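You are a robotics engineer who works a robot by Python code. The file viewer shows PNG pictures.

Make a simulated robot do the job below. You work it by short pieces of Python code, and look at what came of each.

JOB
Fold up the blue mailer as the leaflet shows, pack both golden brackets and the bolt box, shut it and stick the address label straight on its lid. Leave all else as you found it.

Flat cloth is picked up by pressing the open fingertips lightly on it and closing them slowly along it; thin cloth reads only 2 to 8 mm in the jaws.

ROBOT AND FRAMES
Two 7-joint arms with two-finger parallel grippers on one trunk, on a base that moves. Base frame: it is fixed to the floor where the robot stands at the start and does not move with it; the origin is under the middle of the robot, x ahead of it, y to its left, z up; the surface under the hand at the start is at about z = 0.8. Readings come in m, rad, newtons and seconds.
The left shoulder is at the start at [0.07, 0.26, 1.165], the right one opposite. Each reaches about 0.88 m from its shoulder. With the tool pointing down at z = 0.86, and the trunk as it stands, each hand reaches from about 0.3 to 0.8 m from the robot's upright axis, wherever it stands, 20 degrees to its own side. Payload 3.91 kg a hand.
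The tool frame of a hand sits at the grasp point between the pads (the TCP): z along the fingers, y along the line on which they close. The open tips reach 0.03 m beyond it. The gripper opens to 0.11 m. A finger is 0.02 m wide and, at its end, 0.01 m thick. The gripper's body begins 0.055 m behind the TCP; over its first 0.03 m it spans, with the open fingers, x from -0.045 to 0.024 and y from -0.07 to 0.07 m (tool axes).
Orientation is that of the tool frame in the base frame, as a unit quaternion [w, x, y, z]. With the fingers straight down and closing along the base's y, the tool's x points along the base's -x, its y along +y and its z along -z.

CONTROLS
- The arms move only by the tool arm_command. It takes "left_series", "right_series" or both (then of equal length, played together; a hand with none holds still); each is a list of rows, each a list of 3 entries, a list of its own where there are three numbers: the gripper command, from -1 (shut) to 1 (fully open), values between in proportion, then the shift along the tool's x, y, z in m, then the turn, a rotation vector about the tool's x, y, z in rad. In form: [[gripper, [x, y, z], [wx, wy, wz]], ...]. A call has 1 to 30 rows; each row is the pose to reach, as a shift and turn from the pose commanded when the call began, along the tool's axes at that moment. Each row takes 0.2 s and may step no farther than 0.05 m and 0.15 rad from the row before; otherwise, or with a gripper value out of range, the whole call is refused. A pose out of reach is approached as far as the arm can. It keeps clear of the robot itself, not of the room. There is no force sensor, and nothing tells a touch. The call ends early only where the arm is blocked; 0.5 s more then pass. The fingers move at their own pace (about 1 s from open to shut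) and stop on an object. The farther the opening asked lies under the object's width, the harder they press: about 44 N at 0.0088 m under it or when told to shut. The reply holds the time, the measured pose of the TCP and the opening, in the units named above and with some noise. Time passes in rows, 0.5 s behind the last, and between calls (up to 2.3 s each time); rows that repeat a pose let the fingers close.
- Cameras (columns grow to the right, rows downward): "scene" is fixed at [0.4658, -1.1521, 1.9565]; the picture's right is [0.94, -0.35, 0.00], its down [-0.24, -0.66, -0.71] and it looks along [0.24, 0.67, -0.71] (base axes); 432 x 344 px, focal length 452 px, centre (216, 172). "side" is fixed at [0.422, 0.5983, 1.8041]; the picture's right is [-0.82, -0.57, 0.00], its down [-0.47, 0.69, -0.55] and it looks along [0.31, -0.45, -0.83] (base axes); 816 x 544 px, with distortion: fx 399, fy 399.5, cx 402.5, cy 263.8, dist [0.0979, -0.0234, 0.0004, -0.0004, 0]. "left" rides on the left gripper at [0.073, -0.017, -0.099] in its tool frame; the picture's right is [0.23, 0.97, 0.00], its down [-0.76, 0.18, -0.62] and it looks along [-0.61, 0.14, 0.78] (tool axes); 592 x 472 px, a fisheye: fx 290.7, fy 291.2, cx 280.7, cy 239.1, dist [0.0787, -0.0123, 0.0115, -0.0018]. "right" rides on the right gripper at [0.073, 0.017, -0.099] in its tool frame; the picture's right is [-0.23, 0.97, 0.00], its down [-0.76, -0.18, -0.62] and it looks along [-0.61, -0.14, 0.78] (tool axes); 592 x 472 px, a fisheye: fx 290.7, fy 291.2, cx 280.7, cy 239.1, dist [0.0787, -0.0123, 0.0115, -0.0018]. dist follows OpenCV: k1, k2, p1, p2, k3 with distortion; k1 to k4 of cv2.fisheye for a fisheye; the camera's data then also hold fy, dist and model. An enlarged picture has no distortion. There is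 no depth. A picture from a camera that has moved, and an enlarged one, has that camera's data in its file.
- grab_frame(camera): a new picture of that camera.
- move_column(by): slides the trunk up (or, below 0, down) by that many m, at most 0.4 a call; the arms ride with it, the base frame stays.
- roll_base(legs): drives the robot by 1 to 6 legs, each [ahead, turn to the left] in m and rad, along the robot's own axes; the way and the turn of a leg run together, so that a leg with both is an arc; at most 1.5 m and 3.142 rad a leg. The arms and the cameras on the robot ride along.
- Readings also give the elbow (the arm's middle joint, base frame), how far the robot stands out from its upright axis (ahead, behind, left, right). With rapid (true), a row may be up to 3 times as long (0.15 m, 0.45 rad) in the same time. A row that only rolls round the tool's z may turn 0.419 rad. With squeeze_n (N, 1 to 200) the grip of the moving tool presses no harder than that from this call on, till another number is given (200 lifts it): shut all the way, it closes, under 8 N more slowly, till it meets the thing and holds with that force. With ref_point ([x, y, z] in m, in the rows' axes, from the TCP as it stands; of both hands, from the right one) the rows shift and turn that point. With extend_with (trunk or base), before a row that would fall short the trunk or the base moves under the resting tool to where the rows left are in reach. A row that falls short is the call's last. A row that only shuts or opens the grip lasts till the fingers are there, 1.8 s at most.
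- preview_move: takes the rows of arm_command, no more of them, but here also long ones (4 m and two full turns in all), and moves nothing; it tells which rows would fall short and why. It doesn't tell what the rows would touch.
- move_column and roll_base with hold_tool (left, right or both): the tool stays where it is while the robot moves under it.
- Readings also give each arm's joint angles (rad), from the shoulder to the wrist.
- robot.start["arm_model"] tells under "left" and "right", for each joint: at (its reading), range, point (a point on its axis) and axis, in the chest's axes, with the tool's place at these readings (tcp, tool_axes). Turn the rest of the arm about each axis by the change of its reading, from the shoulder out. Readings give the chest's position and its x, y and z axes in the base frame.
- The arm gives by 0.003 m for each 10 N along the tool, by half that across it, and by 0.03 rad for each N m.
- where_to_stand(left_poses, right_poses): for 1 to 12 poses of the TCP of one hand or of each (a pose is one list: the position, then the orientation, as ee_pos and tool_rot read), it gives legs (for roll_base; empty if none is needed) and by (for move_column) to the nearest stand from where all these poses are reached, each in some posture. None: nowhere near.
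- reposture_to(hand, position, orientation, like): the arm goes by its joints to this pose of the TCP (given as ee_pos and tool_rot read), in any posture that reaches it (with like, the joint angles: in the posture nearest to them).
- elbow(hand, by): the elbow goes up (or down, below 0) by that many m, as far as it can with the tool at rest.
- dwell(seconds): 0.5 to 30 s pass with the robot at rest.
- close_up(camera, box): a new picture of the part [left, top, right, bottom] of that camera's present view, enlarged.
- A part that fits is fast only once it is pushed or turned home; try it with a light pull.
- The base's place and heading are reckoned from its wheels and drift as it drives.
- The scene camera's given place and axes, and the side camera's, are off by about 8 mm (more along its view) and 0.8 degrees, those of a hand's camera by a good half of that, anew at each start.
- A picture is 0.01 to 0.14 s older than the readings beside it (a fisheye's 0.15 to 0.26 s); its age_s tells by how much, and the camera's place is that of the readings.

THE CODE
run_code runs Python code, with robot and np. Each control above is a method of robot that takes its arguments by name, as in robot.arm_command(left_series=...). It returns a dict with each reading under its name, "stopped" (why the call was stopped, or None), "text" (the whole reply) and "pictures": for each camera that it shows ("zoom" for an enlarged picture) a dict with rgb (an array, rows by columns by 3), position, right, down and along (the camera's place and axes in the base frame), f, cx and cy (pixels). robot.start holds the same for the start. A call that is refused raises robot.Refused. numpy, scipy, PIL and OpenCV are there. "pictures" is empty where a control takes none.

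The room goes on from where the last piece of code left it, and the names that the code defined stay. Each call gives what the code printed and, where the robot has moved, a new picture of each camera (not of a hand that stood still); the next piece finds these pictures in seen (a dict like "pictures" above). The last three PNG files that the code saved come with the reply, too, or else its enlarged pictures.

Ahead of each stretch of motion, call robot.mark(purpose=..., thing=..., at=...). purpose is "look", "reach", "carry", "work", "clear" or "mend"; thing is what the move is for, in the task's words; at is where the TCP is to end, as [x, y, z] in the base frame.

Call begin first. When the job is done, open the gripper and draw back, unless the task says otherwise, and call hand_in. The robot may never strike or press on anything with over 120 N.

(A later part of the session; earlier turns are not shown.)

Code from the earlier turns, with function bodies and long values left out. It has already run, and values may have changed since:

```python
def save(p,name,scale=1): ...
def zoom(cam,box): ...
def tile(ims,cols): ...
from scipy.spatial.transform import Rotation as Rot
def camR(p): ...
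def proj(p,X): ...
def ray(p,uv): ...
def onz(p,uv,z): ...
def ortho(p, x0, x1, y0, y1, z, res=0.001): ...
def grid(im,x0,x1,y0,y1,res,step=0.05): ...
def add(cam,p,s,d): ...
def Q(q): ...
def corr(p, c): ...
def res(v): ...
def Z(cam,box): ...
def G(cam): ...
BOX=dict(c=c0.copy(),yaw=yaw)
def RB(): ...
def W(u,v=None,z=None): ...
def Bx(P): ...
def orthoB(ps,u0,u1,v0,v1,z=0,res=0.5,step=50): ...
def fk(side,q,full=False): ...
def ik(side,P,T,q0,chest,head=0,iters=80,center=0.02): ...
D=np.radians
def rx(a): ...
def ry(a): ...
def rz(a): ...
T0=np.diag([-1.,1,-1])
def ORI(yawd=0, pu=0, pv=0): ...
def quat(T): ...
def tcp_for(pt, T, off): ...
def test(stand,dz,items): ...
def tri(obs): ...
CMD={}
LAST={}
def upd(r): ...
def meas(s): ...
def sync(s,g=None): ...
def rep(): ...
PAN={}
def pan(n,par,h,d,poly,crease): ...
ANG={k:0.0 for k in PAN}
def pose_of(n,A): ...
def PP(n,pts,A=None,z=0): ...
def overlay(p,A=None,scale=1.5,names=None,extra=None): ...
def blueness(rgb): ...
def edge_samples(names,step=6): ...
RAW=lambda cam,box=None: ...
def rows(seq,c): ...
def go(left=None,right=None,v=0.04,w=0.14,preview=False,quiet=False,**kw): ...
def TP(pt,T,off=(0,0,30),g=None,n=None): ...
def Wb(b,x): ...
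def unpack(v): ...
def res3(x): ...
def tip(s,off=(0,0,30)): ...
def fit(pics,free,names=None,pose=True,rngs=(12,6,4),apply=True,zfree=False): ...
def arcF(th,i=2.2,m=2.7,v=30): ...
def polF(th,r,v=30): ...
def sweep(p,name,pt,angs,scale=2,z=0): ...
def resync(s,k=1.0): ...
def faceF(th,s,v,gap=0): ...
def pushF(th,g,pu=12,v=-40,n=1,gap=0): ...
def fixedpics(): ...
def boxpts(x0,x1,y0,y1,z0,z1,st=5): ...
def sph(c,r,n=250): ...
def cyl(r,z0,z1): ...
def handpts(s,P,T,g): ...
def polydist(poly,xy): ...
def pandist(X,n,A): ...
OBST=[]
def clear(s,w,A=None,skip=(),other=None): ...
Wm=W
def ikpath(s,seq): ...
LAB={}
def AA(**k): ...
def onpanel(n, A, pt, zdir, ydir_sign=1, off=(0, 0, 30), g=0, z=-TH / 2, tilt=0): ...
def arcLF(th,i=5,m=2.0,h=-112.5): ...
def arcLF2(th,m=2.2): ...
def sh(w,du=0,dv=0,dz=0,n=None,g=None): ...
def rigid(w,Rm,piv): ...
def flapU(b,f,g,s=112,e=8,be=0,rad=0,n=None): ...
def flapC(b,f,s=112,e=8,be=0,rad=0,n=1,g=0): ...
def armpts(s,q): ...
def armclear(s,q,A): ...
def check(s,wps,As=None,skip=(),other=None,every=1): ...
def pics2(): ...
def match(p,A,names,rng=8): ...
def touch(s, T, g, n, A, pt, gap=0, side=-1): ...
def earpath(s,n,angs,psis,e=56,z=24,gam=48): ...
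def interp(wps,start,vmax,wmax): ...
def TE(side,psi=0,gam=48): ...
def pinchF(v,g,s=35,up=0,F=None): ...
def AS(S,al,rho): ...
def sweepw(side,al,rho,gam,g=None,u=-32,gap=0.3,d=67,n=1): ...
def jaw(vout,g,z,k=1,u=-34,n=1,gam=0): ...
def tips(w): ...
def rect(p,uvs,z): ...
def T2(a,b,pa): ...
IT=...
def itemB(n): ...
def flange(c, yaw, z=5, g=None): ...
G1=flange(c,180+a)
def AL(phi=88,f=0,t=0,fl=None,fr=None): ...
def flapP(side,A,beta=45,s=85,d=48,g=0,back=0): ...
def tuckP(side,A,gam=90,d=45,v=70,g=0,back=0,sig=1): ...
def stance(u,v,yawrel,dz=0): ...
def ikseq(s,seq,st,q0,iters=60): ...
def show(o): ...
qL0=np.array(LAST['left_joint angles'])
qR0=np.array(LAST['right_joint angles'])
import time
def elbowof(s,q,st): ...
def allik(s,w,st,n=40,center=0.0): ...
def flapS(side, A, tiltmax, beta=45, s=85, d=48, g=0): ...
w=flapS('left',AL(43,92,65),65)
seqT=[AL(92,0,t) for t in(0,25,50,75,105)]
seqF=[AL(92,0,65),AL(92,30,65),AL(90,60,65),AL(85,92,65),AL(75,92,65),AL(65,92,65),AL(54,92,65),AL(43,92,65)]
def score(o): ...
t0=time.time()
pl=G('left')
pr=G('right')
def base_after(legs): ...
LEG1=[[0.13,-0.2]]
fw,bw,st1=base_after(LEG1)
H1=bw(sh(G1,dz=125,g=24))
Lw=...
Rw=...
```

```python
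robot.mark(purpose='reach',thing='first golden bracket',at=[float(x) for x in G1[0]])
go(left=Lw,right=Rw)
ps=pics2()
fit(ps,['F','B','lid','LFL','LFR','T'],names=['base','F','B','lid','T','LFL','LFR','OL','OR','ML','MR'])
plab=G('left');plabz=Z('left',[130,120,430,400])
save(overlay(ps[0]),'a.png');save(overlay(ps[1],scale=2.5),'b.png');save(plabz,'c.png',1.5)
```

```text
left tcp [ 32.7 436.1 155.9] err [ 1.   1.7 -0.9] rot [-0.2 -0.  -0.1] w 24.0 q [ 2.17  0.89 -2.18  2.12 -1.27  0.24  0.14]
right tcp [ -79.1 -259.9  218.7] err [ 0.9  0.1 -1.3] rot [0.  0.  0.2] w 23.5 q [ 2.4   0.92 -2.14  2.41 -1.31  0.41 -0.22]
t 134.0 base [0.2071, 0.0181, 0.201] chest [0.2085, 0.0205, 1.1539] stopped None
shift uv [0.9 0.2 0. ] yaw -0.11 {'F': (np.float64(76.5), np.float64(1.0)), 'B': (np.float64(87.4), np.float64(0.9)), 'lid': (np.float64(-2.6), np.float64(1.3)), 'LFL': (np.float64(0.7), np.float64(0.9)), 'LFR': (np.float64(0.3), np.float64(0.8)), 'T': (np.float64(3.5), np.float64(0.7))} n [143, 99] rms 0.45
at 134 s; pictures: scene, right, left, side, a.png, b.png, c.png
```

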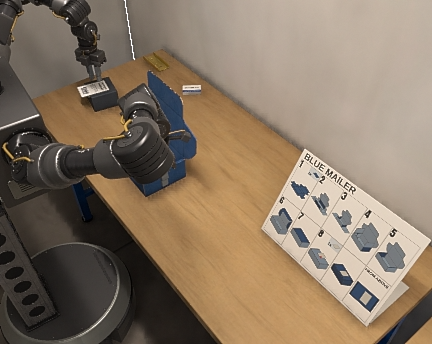

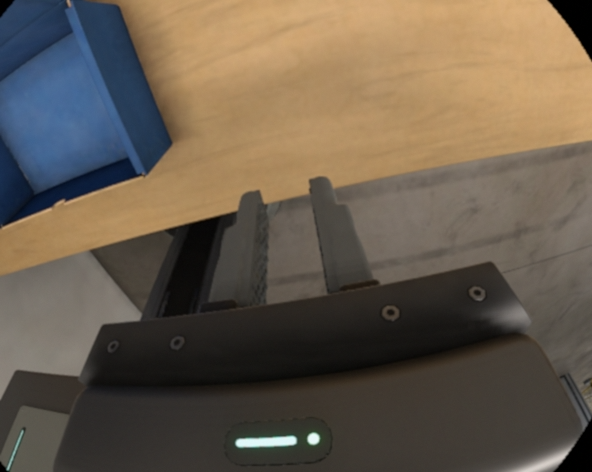

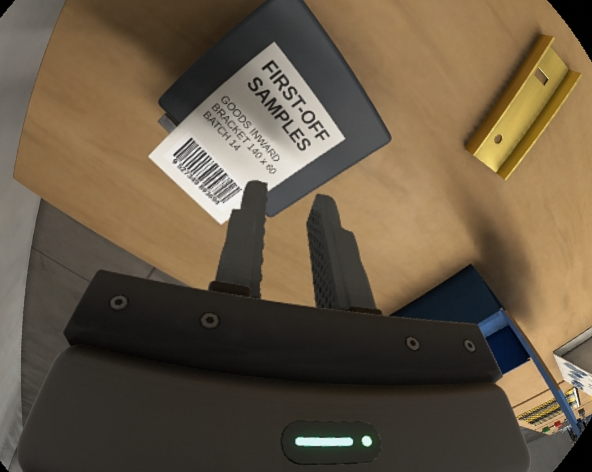

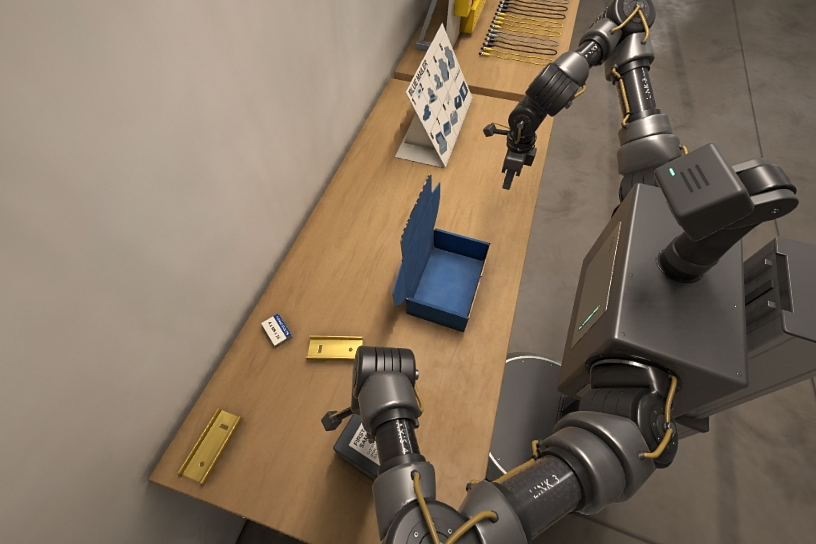

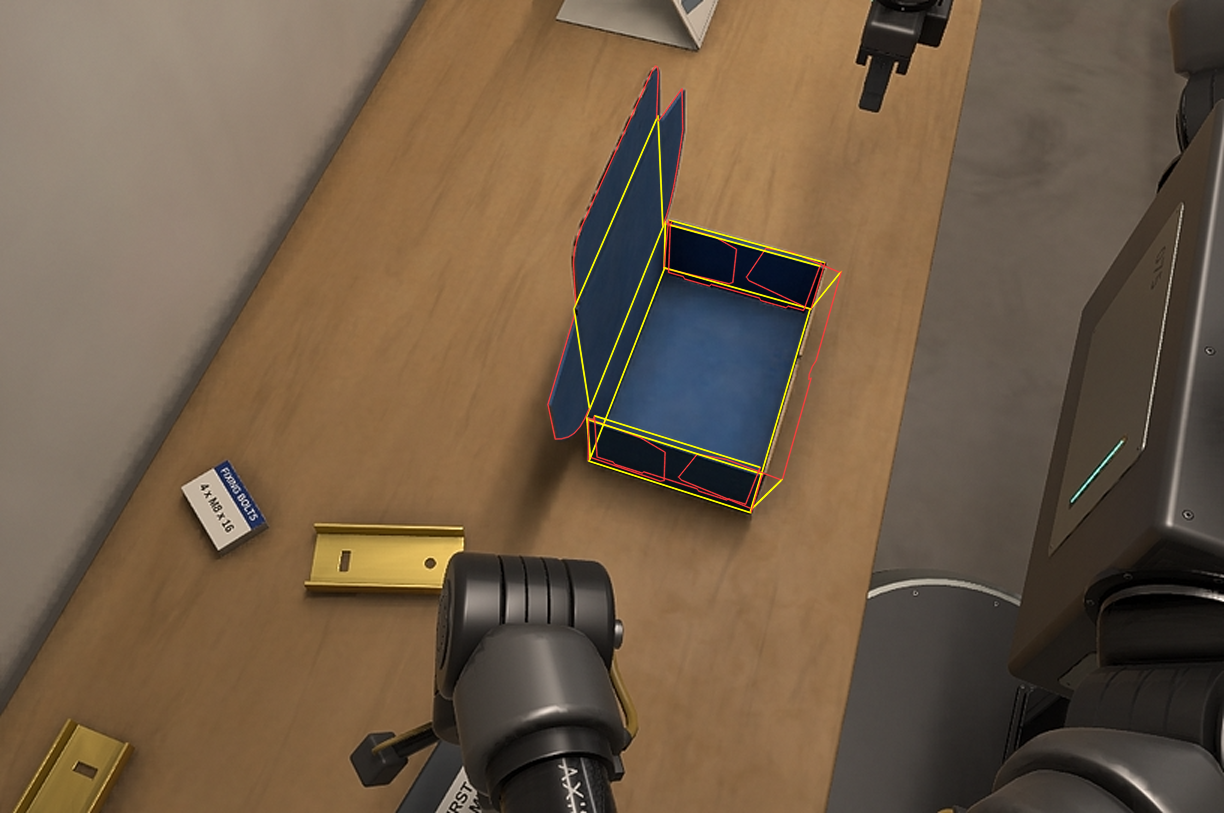

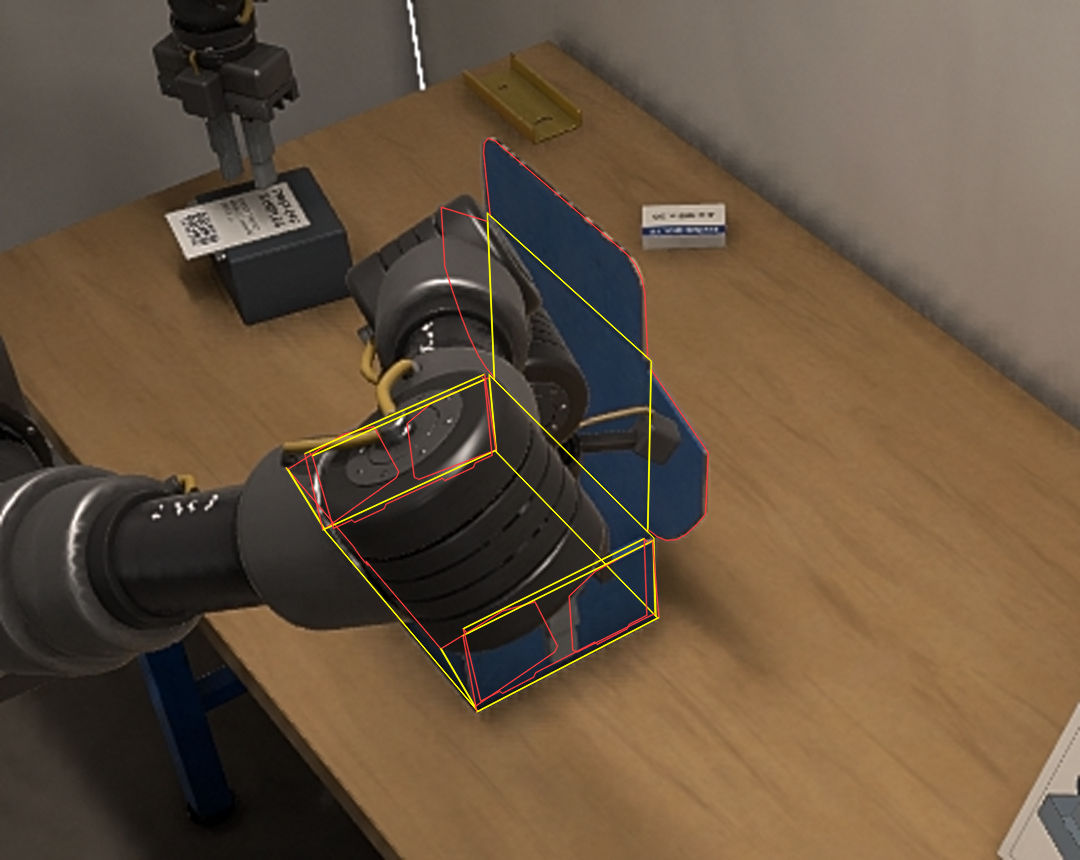

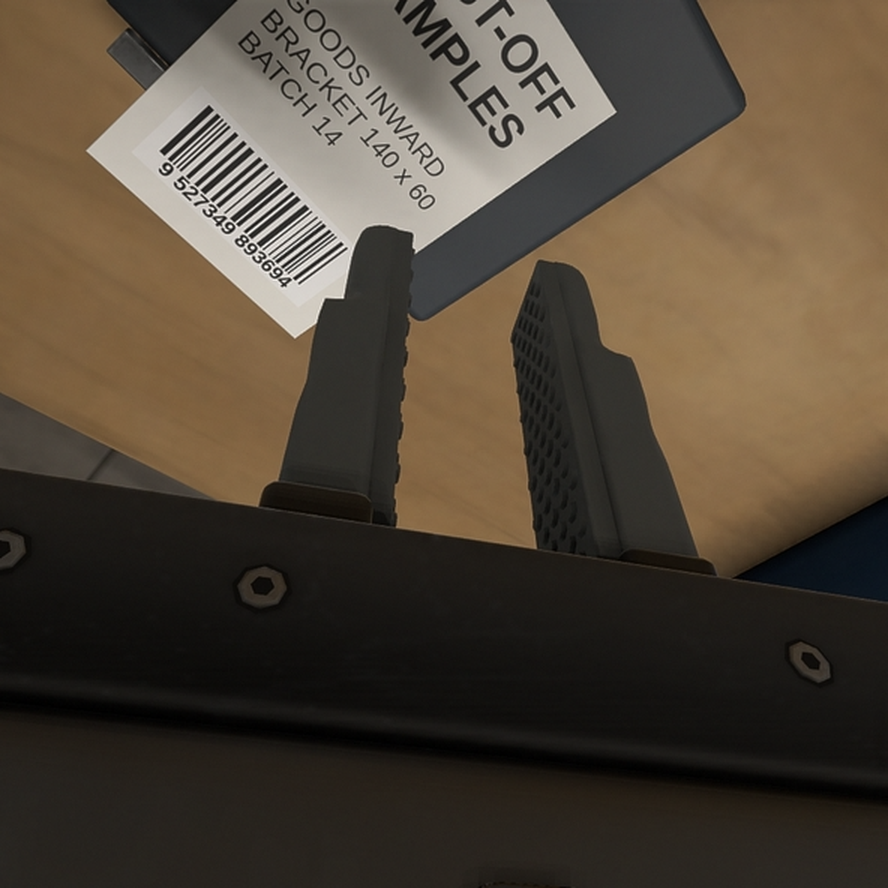

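```python
ANG['F']=89
prr=G('right')
fit([prr,ps[0],ps[1]],['F','B','lid','LFL','LFR','T'],names=['base','F','B','lid','T','LFL','LFR','OL','OR','ML','MR'],rngs=(5,4,3))
save(overlay(prr),'a.png')
labuv=np.array([(222,224),(149,156),(275,42),(345,138)],float)
sl=Z('scene',[70,72,130,120]);save(sl,'b.png',2.5)
for z in(0.876,0.878,0.880): 
    X=onz(plab,labuv,z);print(z,X[:,:2].round(4).tolist(),[round(np.linalg.norm(X[i]-X[(i+1)%4])*1000,1) for i in range(4)])
print(LAB)
labpics=[Z('left',[120,10,400,240])];save(labpics[0],'c.png',1.5)
```

```text
shift uv [1.5 1.8 0. ] yaw -0.01 {'F': (np.float64(90.7), np.float64(0.6)), 'B': (np.float64(87.4), np.float64(0.9)), 'lid': (np.float64(-2.5), np.float64(1.3)), 'LFL': (np.float64(1.0), np.float64(0.9)), 'LFR': (np.float64(0.2), np.float64(0.8)), 'T': (np.float64(3.4), np.float64(0.7))} n [52, 143, 92] rms 0.45
0.876 [[0.4977, 0.4482], [0.491, 0.525], [0.6058, 0.5348], [0.6123, 0.4589]] [np.float64(77.0), np.float64(115.2), np.float64(76.1), np.float64(115.1)]
0.878 [[0.4989, 0.4492], [0.4923, 0.5251], [0.6058, 0.5348], [0.6123, 0.4598]] [np.float64(76.2), np.float64(114.0), np.float64(75.3), np.float64(113.8)]
0.88 [[0.5001, 0.4501], [0.4935, 0.5252], [0.6059, 0.5348], [0.6122, 0.4606]] [np.float64(75.4), np.float64(112.8), np.float64(74.5), np.float64(112.6)]
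{'fr': array([0.5012, 0.4523, 0.8785]), 'fl': array([0.4942, 0.5278, 0.8788]), 'bl': array([0.6075, 0.5386, 0.8776]), 'br': array([0.6138, 0.4619, 0.8785])}
at 134 s; pictures: a.png, b.png, c.png
```

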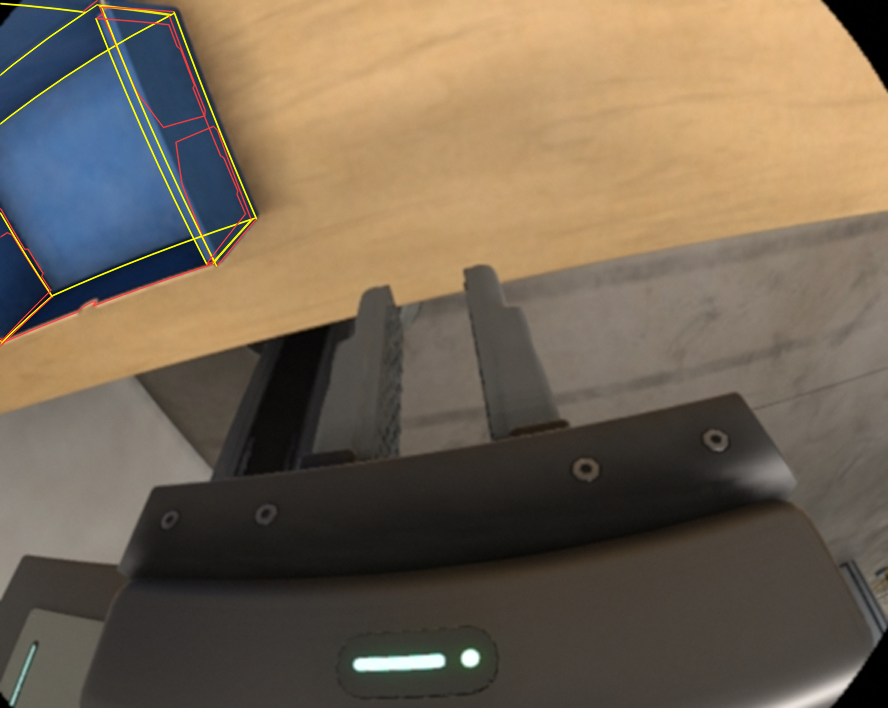

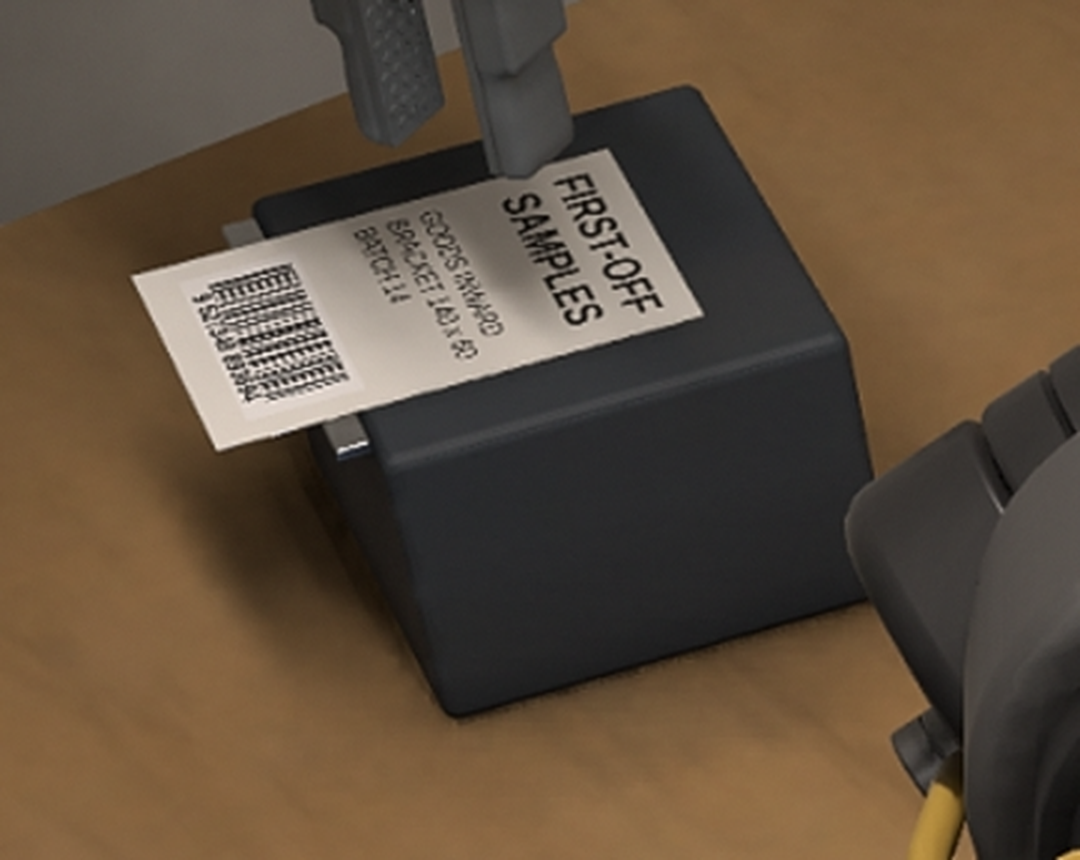

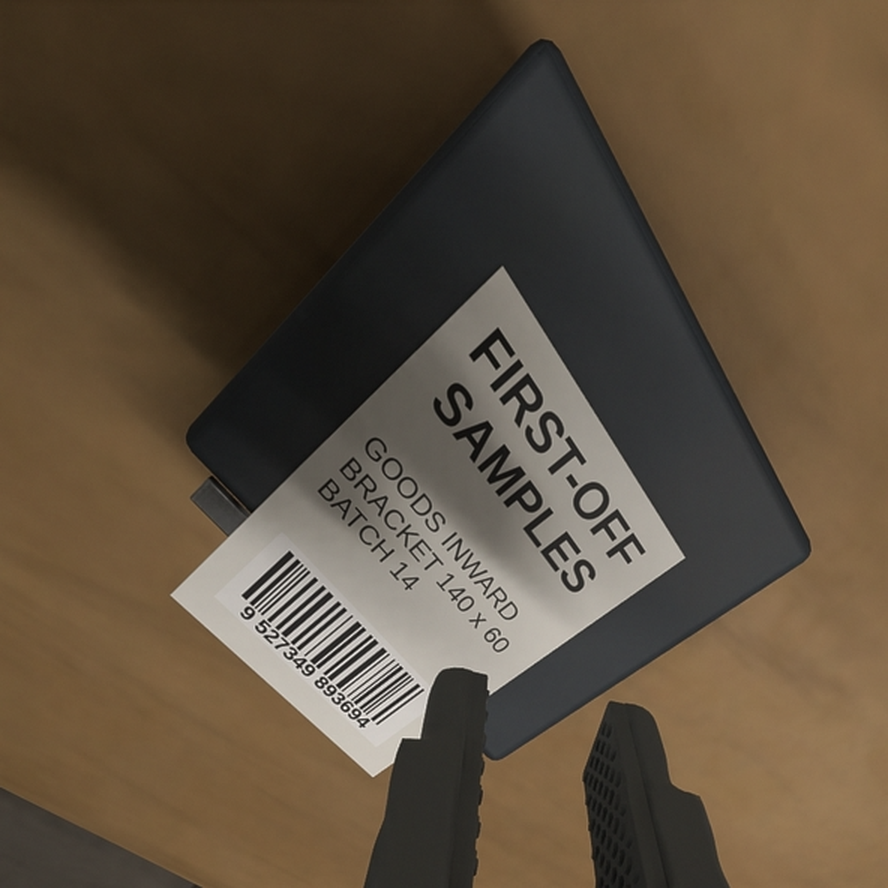

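```python
ANG['F']=90
r=robot.roll_base(legs=LEG1);upd(r);print(r['text'][:900]);sync('left');sync('right');rep()
pl=G('left')
def brk(c,a,z=20):
    R=rz(a);return [W(np.array(c)+R@np.array([x,y,0])+[0,0,z]) for x,y in((70,30),(70,-30),(-70,-30),(-70,30))]
c,a=itemB('b1')
save(overlay(pl,extra=brk(c,a)+brk(c,a,0)),'a.png')
pz=Z('left',[130,20,430,300]);save(overlay(pz,extra=brk(c,a)),'b.png')
```

```text
time_s: 135.9
left_ee_pos: [0.777, 0.3969, 0.9605]
left_tool_rot: [0.001, 0.96, 0.28, 0.0]
left_gripper_width: 0.024
left_joint angles: [2.168, 0.892, -2.182, 2.121, -1.272, 0.244, 0.145]
left_elbow: [0.6248, 0.574, 1.2822]
right_ee_pos: [0.7055, -0.3036, 1.0242]
right_tool_rot: [0.0, 1.0, 0.029, 0.001]
right_gripper_width: 0.0235
right_joint angles: [2.405, 0.925, -2.136, 2.41, -1.306, 0.414, -0.225]
right_elbow: [0.5864, -0.5111, 1.3305]
trunk travel left (down, up): [-0.664, 0.276]
robot x, y, heading: [0.3354, 0.0318, 0.004]
stands out: [0.519, 0.284, 0.617, 0.623]
chest position: [0.3343, 0.0342, 1.1539]
chest axes: [[1.0, 0.0039, 0.0009], [-0.0039, 1.0, -0.0005], [-0.0009, 0.0005, 1.0]]
left tcp [211.7 313.8 157.3] err [0. 0. 0.] rot [0. 0. 0.] w 24.0 q [ 2.17  0.89 -2.18  2.12 -1.27  0.24  0.14]
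right tcp [ -37. -345.  221.] err [0. 0. 0.] rot [0. 0. 0.] w 23.5 q [ 2.4   0.92 -2.14  2.41 -1.31  0.41 -0.22]
t 135.9 base [0.3354, 0.0318, 0.004] chest [0.3343, 0.0342, 1.1539] stopped None
at 136 s; pictures: scene, right, left, side, a.png, b.png
```

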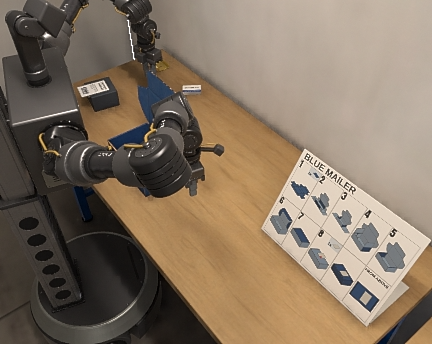

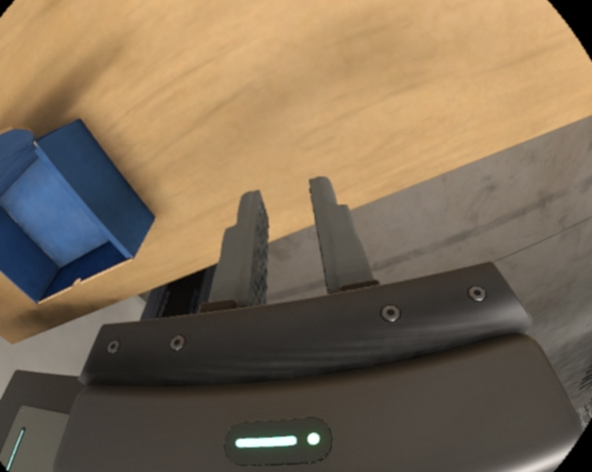

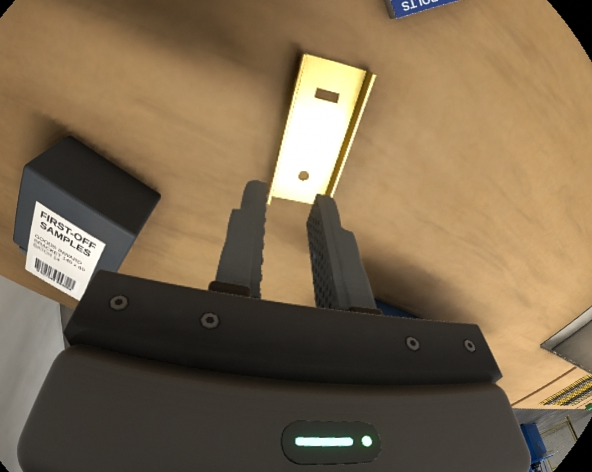

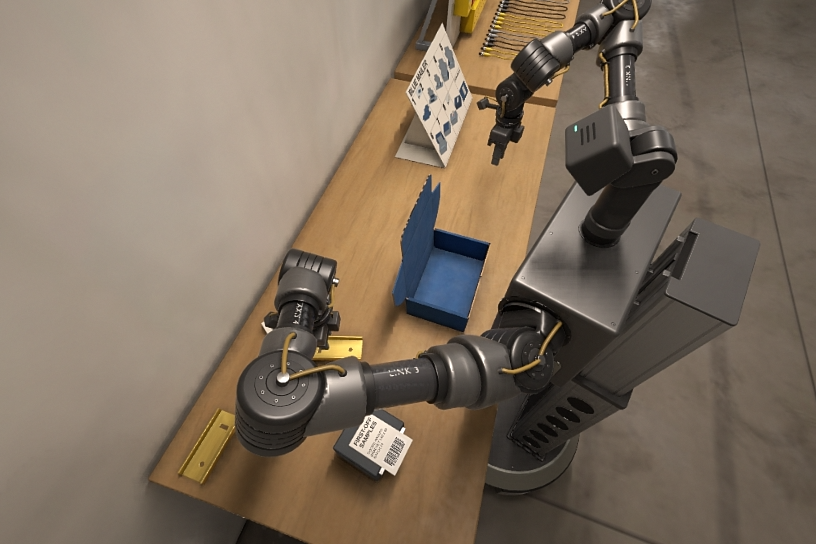

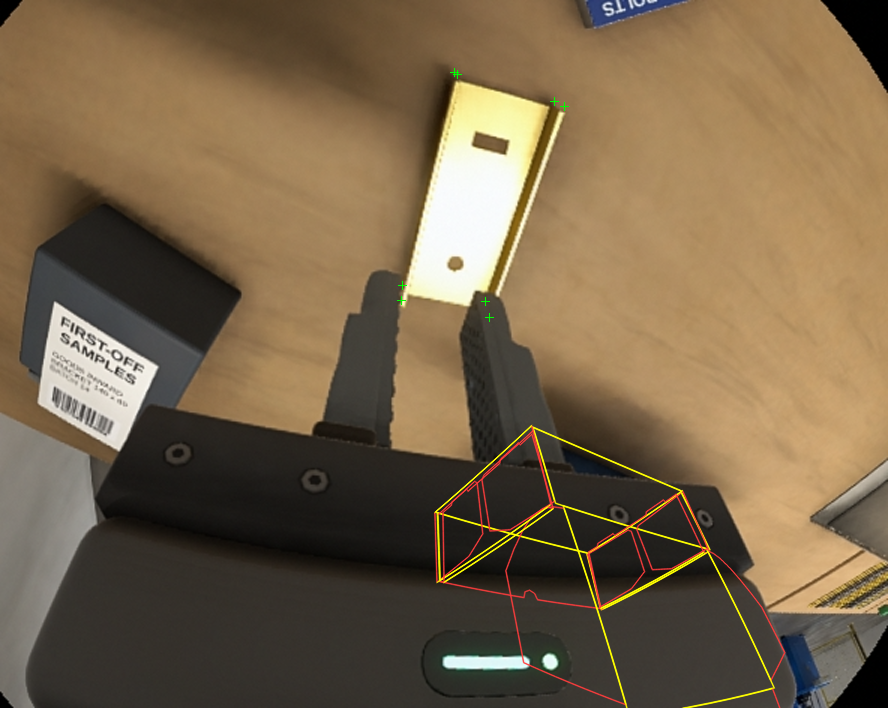

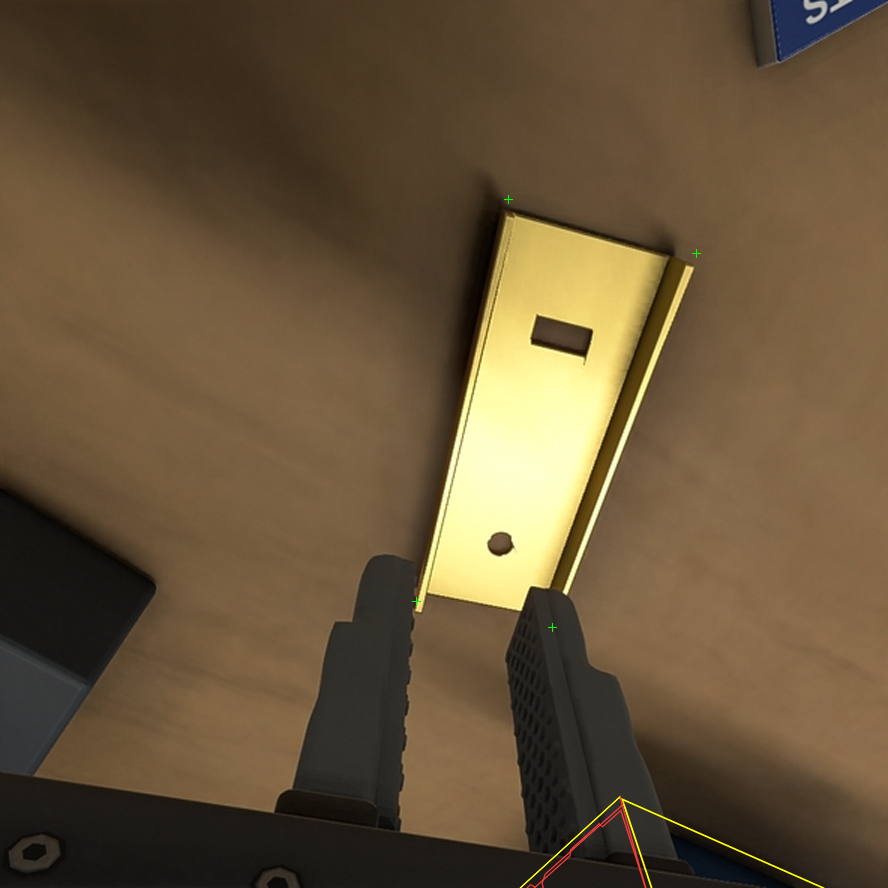

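```python
X=onz(pz,np.array([(503,209),(694,266),(415,611)],float)/1.5,0.82);print(Bx(X).round(1),[Bx(x).round(1) for x in brk(*itemB('b1'))])
d=X[0]-X[2];print(np.degrees(np.arctan2(d[1],d[0])))
cB1=(X[1]+X[2])/2;print(cB1,IT['b1'])
prr=G('right');prz=Z('right',[0,110,200,310])
fit([prr,prz],[],names=['base','F','B','OL','OR','ML','MR','LFR'],rngs=(8,5,3),apply=False)
save(overlay(prz),'a.png')
```

```text
[[277.9 337.7  16.8]
 [296.1 278.6  16.8]
 [142.8 292.9  16.8]] [array([280.6, 337.5,  16.8]), array([298.9, 280.4,  16.8]), array([165.7, 237.5,  16.8]), array([147.3, 294.6,  16.8])]
33.178459150637515
[0.7917 0.3718 0.82  ] (array([0.7948, 0.3744]), 32.8)
shift uv [-1.9  1.   0. ] yaw 0.01 {} n [76, 69] rms 0.93
at 136 s; pictures: a.png
```

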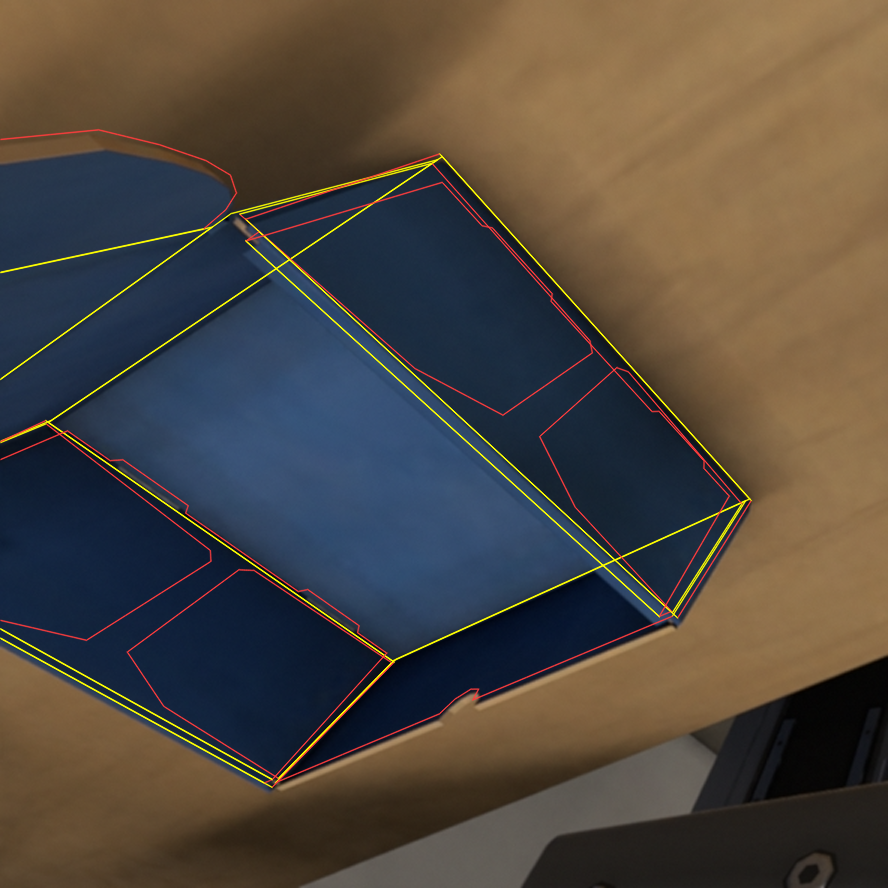

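```python
BOX0=(BOX['c'].copy(),BOX['yaw'])
BOX['c']=W(-2.7,0.5,0)
by=np.degrees(BOX['yaw'])
IT['b1']=(np.array([0.7917,0.3718]),33.1)
c,a=itemB('b1');G1=flange(c,180+a,5.5)
def boxpts(lx,ly,lz,step=6):
    g=np.stack(np.meshgrid(np.linspace(-lx/2,lx/2,int(lx/step)+1),np.linspace(-ly/2,ly/2,int(ly/step)+1),np.linspace(0,lz,3),indexing='ij'),-1).reshape(-1,3);return g
def held(Gw,c,a,dims):
    X=W(boxpts(*dims)@rz(a).T+np.array(c));return (X-Gw[0])@Gw[1]
def heldclear(H,w):
    X=Bx(H@w[1].T+w[0]);ds={n:pandist(X,n,ANG) for n in PAN if n!='base'}
    for on,c,R,h in OBST: ds[on]=np.linalg.norm(np.maximum(np.abs((Wm(X)-c)@R)-h,0),axis=1).min()*1000
    k=min(ds,key=ds.get);return k,round(float(ds[k]),1),round(X[:,2].min(),1)
H=held(G1,c,a,(140,60,20));g0=Bx(G1[0]);print(g0)
def V(u,v,z,yaw,g=None,n=None): return TP((u,v,z),ORI(yaw),g=g,n=n)
C1=[V(g0[0]-4,g0[1],38,200,0,1),V(160,318,88,213,0,2),V(70,305,114,237,0,3),V(8,235,116,260,0,3),V(-2,125,116,270,0,3),V(5,10,112,270,0,3),V(11,-27,80,270,0,2),V(14,-30,35,270,0,2),V(14,-30,12,270,0,1),V(14,-30,5.3,270,0,1)]
rw=interp(C1,[G1[0],G1[1],0],.04,.14);I=ikpath('left',rw)
for w,(q,e,m) in zip(rw,I): print(Bx(w[0]).round(0),clear('left',w),heldclear(H,w),armclear('left',q,ANG),round(e*1000),round(m,2))
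go(left=[sh(G1,dz=30,g=24),sh(G1,g=22)]+C1,preview=True)
```

```text
[213.2248 312.3253  32.2991]
[209. 312.  68.] {'body': ('base', 45.0), 'fing': ('table', 41.0)} ('F', 45.0, np.float64(32.5)) ('base', 45.0) 0 0.2
[185. 315.  93.] {'body': ('base', 45.0), 'fing': ('base', 45.0)} ('F', 45.0, np.float64(57.5)) ('base', 45.0) 0 0.16
[160. 318. 118.] {'body': ('base', 45.0), 'fing': ('base', 45.0)} ('F', 45.0, np.float64(82.5)) ('base', 45.0) 0 0.15
[130. 314. 127.] {'body': ('base', 45.0), 'fing': ('base', 45.0)} ('F', 45.0, np.float64(91.2)) ('base', 45.0) 0 0.06
[100. 309. 135.] {'body': ('base', 45.0), 'fing': ('base', 45.0)} ('LFL', 40.9, np.float64(99.8)) ('base', 45.0) 51 0.02
[ 70. 305. 144.] {'body': ('base', 45.0), 'fing': ('base', 45.0)} ('LFL', 33.7, np.float64(108.5)) ('base', 45.0) 124 0.02
[ 49. 282. 145.] {'body': ('base', 45.0), 'fing': ('base', 45.0)} ('LFL', 21.7, np.float64(109.2)) ('base', 45.0) 170 0.02
[ 29. 258. 145.] {'body': ('LFL', 33.5), 'fing': ('base', 45.0)} ('LFL', 22.5, np.float64(109.8)) ('base', 45.0) 209 0.02
[  8. 235. 146.] {'body': ('LFL', 35.7), 'fing': ('base', 45.0)} ('LFL', 30.2, np.float64(110.5)) ('base', 45.0) 240 0.02
[  5. 198. 146.] {'body': ('LFL', 32.3), 'fing': ('base', 45.0)} ('LFL', 26.6, np.float64(110.5)) ('T', 21.0) 205 0.02
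[  1. 162. 146.] {'body': ('LFL', 34.0), 'fing': ('ML', 40.6)} ('LFL', 26.1, np.float64(110.5)) ('T', 15.1) 156 0.02
[ -2. 125. 146.] {'body': ('LFL', 39.2), 'fing': ('ML', 32.3)} ('ML', 26.8, np.float64(110.5)) ('T', 27.6) 97 0.02
[  0.  87. 145.] {'body': ('lid', 37.3), 'fing': ('IL', 38.5)} ('ML', 25.5, np.float64(109.2)) ('T', 43.1) 20 0.02
[  3.  48. 143.] {'body': ('lid', 34.8), 'fing': ('base', 45.0)} ('IL', 24.2, np.float64(107.8)) ('base', 45.0) 0 0.11
[  5.  10. 142.] {'body': ('lid', 32.4), 'fing': ('base', 45.0)} ('lid', 22.9, np.float64(106.5)) ('T', 42.1) 0 0.24
[  8.  -8. 126.] {'body': ('lid', 28.0), 'fing': ('base', 45.0)} ('lid', 18.5, np.float64(90.5)) ('T', 38.0) 0 0.3
[ 11. -27. 110.] {'body': ('lid', 23.6), 'fing': ('base', 45.0)} ('B', 14.5, np.float64(74.5)) ('T', 34.6) 0 0.26
[ 12. -28.  88.] {'body': ('lid', 20.1), 'fing': ('base', 45.0)} ('B', 12.0, np.float64(52.0)) ('T', 31.7) 0 0.25
[ 14. -30.  65.] {'body': ('lid', 16.6), 'fing': ('base', 35.0)} ('B', 9.5, np.float64(29.5)) ('T', 11.6) 0 0.24
[ 14. -30.  42.] {'body': ('lid', 14.6), 'fing': ('base', 12.0)} ('B', 8.4, np.float64(6.5)) ('T', -1.3) 0 0.24
[ 14. -30.  35.] {'body': ('lid', 14.0), 'fing': ('base', 5.3)} ('B', 8.1, np.float64(-0.2)) ('T', -0.8) 0 0.24
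25 rows: left hand would fall short: row 9, 10, 11, 12, 13, 14, 15, 16, 17, 18, 19, 20 (row 9: joint 3, 4 at its end (1 is at the shoulder); short by 0.013 m and 0.052 rad; another posture of the arm reaches the last pose; with extend_with the robot looks for a place from which the rows are in reach)
at 136 s; pictures: scene, side
```

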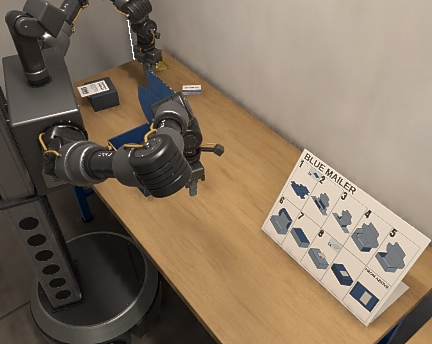

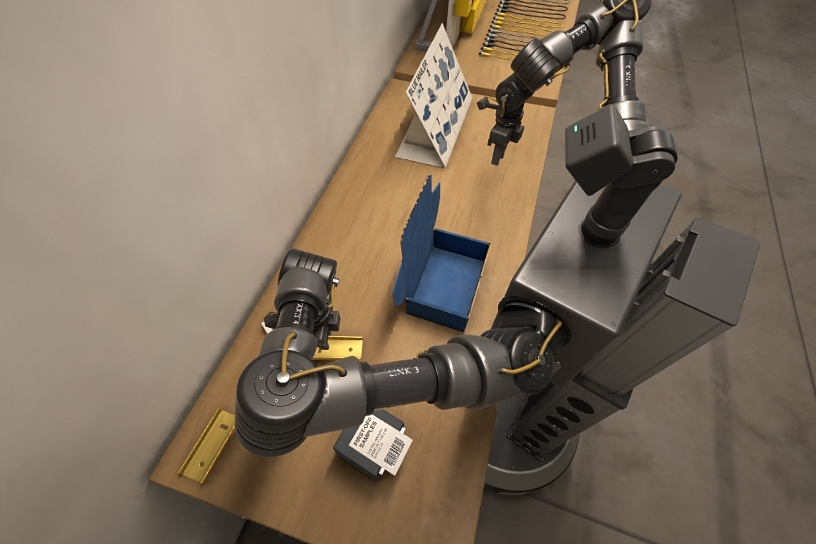

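```python
chn=np.array(LAST['chest position']);ax=np.array(LAST['chest axes'])[0];stn=(chn,np.arctan2(ax[1],ax[0]));qn=np.array(LAST['left_joint angles'])
print(elbowof('left',qn,stn)[:2].round(0))
t0=time.time()
for (u_,v_) in((70,290),(20,220),(10,140)):
    for z in(116,200,280,350):
        row=[]
        for pu,pv in((0,0),(0,-25),(0,25),(20,0),(0,-45),(0,45)):
            w=TP((u_,v_,z),ORI(260,pu,pv));best=(9,0)
            for q0 in(qn,np.array([2.6,0.3,-2.3,2.4,-1.0,0.5,-1])):
                q,e,m=ik('left',w[0],w[1],q0,*stn,iters=40)
                if (round(e,3),-m)<(round(best[0],3),-best[1]): best=(e,m)
            row.append('%3d/%.2f'%(best[0]*1000,best[1]))
        print(u_,v_,z,row)
print(time.time()-t0)
for back in(0.09,0.11,0.13,0.16):
    f_,b_,st=base_after([[-back,0]]);print(back,score(ikseq('left',rw,st,qn,30)))
```

```text
[[-192.  240.  351.]
 [-173.  310.  351.]]
70 290 116 ['122/0.02', ' 91/0.02', ' 57/0.02', '331/0.02', '  0/0.02', '  0/0.08']
70 290 200 [' 98/0.02', ' 86/0.02', ' 53/0.02', '277/0.02', ' 32/0.02', '  0/0.04']
70 290 280 [' 24/0.02', ' 26/0.02', '  0/0.03', '181/0.02', '  4/0.02', '  0/0.09']
70 290 350 ['  0/0.03', '  0/0.06', '  0/0.05', ' 72/0.02', '  0/0.12', '  0/0.06']
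20 220 116 ['197/0.02', '243/0.02', ' 59/0.02', '389/0.02', '181/0.02', '  0/0.13']
20 220 200 ['163/0.02', '223/0.02', ' 54/0.02', '324/0.02', '212/0.02', '  0/0.09']
20 220 280 [' 78/0.02', '142/0.02', '  0/0.03', '212/0.02', '166/0.02', '  0/0.14']
20 220 350 ['  0/0.06', ' 38/0.02', '  0/0.15', ' 96/0.02', ' 83/0.02', '  0/0.11']
10 140 116 ['102/0.02', '235/0.02', '  0/0.13', '231/0.02', '239/0.02', '  0/0.08']
10 140 200 [' 78/0.02', '216/0.02', '  0/0.14', '204/0.02', '274/0.02', '  0/0.13']
10 140 280 ['  2/0.02', '131/0.02', '  0/0.22', '118/0.02', '216/0.02', '  0/0.17']
10 140 350 ['  0/0.17', ' 24/0.02', '  0/0.21', ' 14/0.02', '121/0.02', '  0/0.11']
6.391092777252197
0.09 (19, np.float64(0.02))
0.11 (0, np.float64(0.07))
0.13 (0, np.float64(0.14))
0.16 (0, np.float64(0.19))
at 136 s; pictures: none, as the robot has not moved
```

```python
ODO=np.array([-0.0028,-0.001])
IT['b2']=(np.array([0.8765,0.7011])+ODO,104.8);IT['bolt']=(np.array([0.957,0.4212])+ODO,-19.0)
c,a=itemB('bolt');print(c,a)
def boltT(yaw,tau): return RB()@rz(yaw-270)@rx(tau)@rz(270)@T0
for back in(0.10,0.11,0.12):
    f_,b_,st=base_after([[-back,0]])
    print(back,'pass',score(ikseq('left',rw,st,qn,30)))
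    for tau in(20,28,35):
        w=TP(c+[0,0,7],boltT(270+a,tau));w2=TP((0,76,7),boltT(270,tau));w3=TP((15,240,116),boltT(265,tau))
        o=ikseq('left',[sh(w,du=-40,dz=60),w],st,qn,60)+ikseq('left',[w3,w2],st,qn,60)
        print('   ',tau,[(round(e*1000),round(float(q[3]),2),round(float(m),2)) for q,e,m in o],armclear('left',o[1][0],ANG))
```

```text
[391.6273 290.3992  -3.2009] -33.84874783602202
0.1 pass (0, np.float64(0.03))
    20 [(0, 0.94, 0.11), (0, 0.38, 0.14), (0, 2.36, 0.15), (0, 1.84, 0.22)] ('base', 45.0)
    28 [(0, 1.0, 0.08), (0, 0.26, 0.14), (0, 2.3, 0.21), (0, 1.71, 0.13)] ('base', 45.0)
    35 [(0, 1.03, 0.05), (0, 0.39, 0.12), (0, 2.25, 0.19), (0, 1.59, 0.03)] ('base', 45.0)
0.11 pass (0, np.float64(0.07))
    20 [(0, 0.83, 0.1), (82, 0.35, 0.02), (0, 2.32, 0.19), (0, 1.8, 0.21)] ('base', 45.0)
    28 [(0, 0.9, 0.07), (0, 0.34, 0.03), (0, 2.27, 0.21), (0, 1.67, 0.13)] ('base', 45.0)
    35 [(0, 0.94, 0.04), (0, 0.24, 0.2), (0, 2.21, 0.18), (0, 1.55, 0.03)] ('LFL', 43.3)
0.12 pass (0, np.float64(0.11))
    20 [(0, 0.7, 0.08), (191, 0.36, 0.02), (0, 2.28, 0.22), (0, 1.76, 0.21)] ('base', 45.0)
    28 [(0, 0.79, 0.06), (145, 0.34, 0.02), (0, 2.23, 0.2), (0, 1.63, 0.13)] ('base', 45.0)
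    35 [(0, 0.83, 0.03), (122, 0.31, 0.02), (0, 2.17, 0.18), (0, 1.51, 0.02)] ('T', 37.4)
at 136 s; pictures: none, as the robot has not moved
```

```python
c,a=itemB('b2');G2=flange(c,180+a,5.5);g2=Bx(G2[0]);print(g2,a)
Lw=[V(g2[0]-20,g2[1]-35,85,180+a-9,24,8),sh(G2,dz=40,g=24,n=2)]
if go(left=Lw+[sh(G2,g=22)],preview=True):
    robot.mark(purpose='reach',thing='far golden bracket',at=[float(x) for x in G2[0]])
    go(left=Lw)
    pl=G('left');save(overlay(pl,extra=brk(c,a),names=['base']),'a.png')
```

```text
[357.0451 581.606   32.2991] 89.95125216397798
11 rows: every row is in reach
left tcp [356.2 582.6  71.2] err [-0.8  1.  -1.1] rot [ 0.   0.  -0.4] w 24.0 q [ 1.86  0.98 -2.34  0.96 -1.21  0.43  0.24]
right tcp [ -33.7 -345.8  219.6] err [ 0.5 -0.3 -1.4] rot [0.  0.1 0. ] w 23.5 q [ 2.41  0.92 -2.14  2.41 -1.31  0.42 -0.22]
t 138.4 base [0.3354, 0.0318, 0.004] chest [0.3359, 0.0347, 1.1539] stopped None
at 138 s; pictures: scene, left, side, a.png
```

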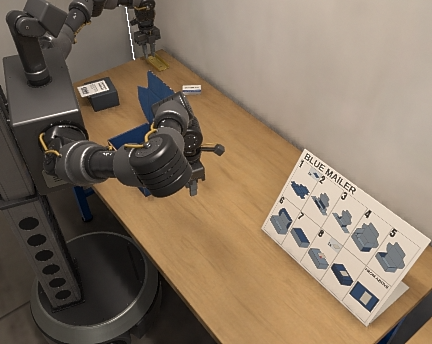

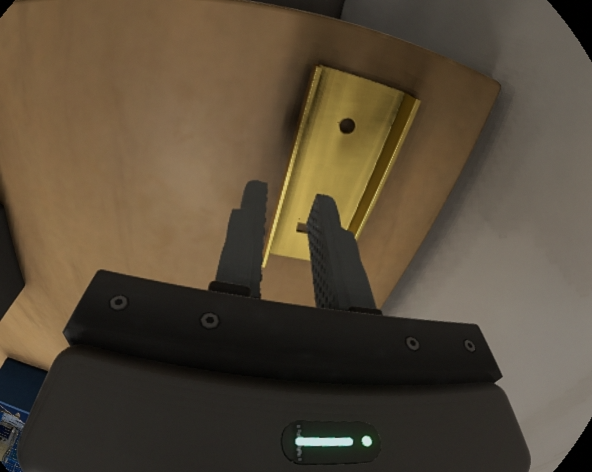

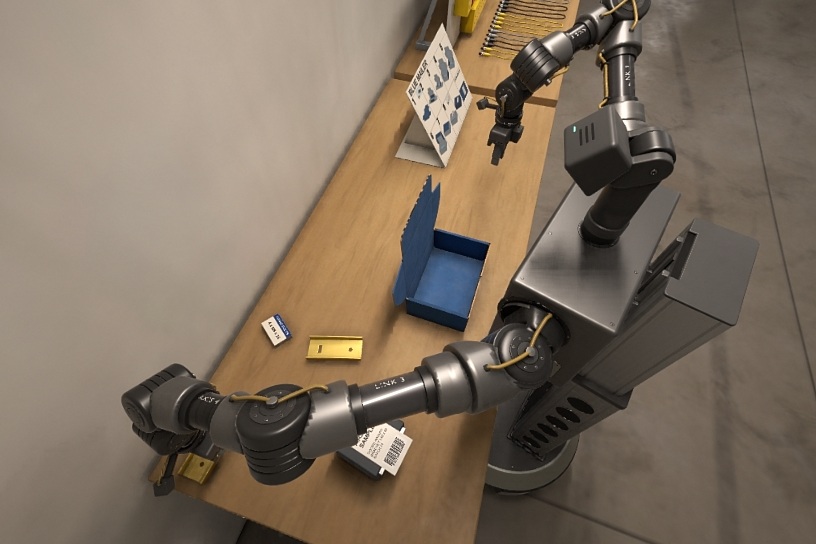

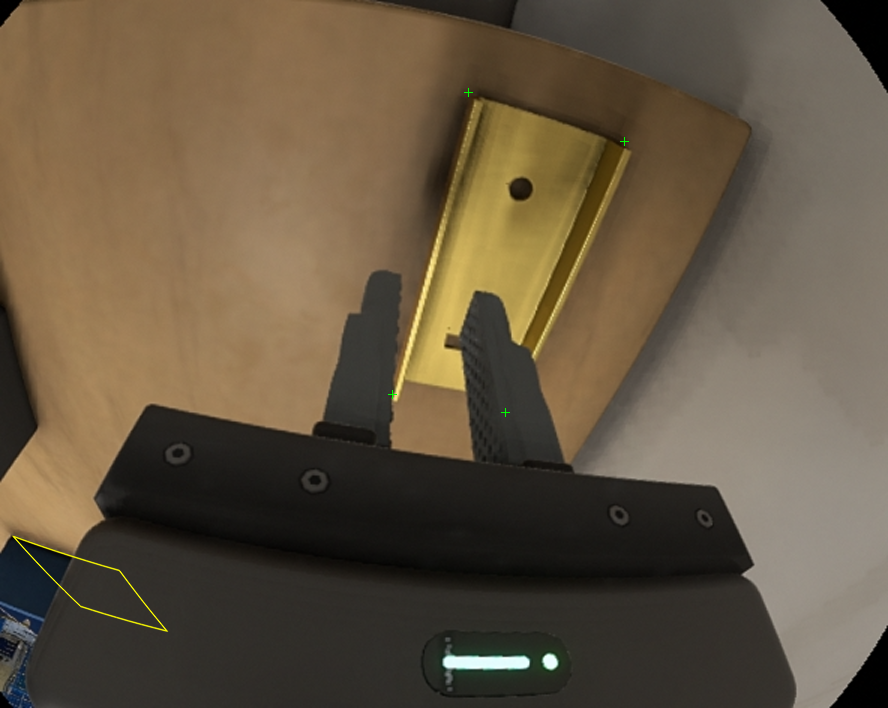

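```python
X=onz(pl,np.array([(473,95),(631,151),(392,401)],float)/1.5,0.82);d=X[0]-X[2];an=np.degrees(np.arctan2(d[1],d[0]))
cc=(X[0]+X[2])/2+0.030*np.array([np.sin(D(an)),-np.cos(D(an)),0]);print(cc,an,IT['b2'],np.linalg.norm(d))
IT['b2']=(cc[:2],an);c,a=itemB('b2');G2=flange(c,180+a,5.5);g2=Bx(G2[0])
resync('left',0.7)
go(left=[sh(G2,dz=10,g=18,n=1),sh(G2,g=12,n=1),sh(G2,g=0,n=1)])
H=held(G2,c,a,(140,60,20))
```

```text
[0.8756 0.6978 0.82  ] 104.37895554994975 (array([0.8737, 0.7001]), 104.8) 0.14381222071641406
left tcp [359.5 579.1  31.9] err [ 1.2 -0.1 -0.4] rot [ 0.2 -0.   0. ] w 2.5 q [ 1.74  0.97 -2.28  0.92 -1.16  0.41  0.25]
right tcp [ -33.7 -345.8  219.5] err [ 0.5 -0.3 -1.5] rot [0.  0.1 0. ] w 23.5 q [ 2.42  0.92 -2.13  2.41 -1.31  0.43 -0.23]
t 140.1 base [0.3354, 0.0318, 0.004] chest [0.3354, 0.0332, 1.1492] stopped None
at 140 s; pictures: scene, left, side
```

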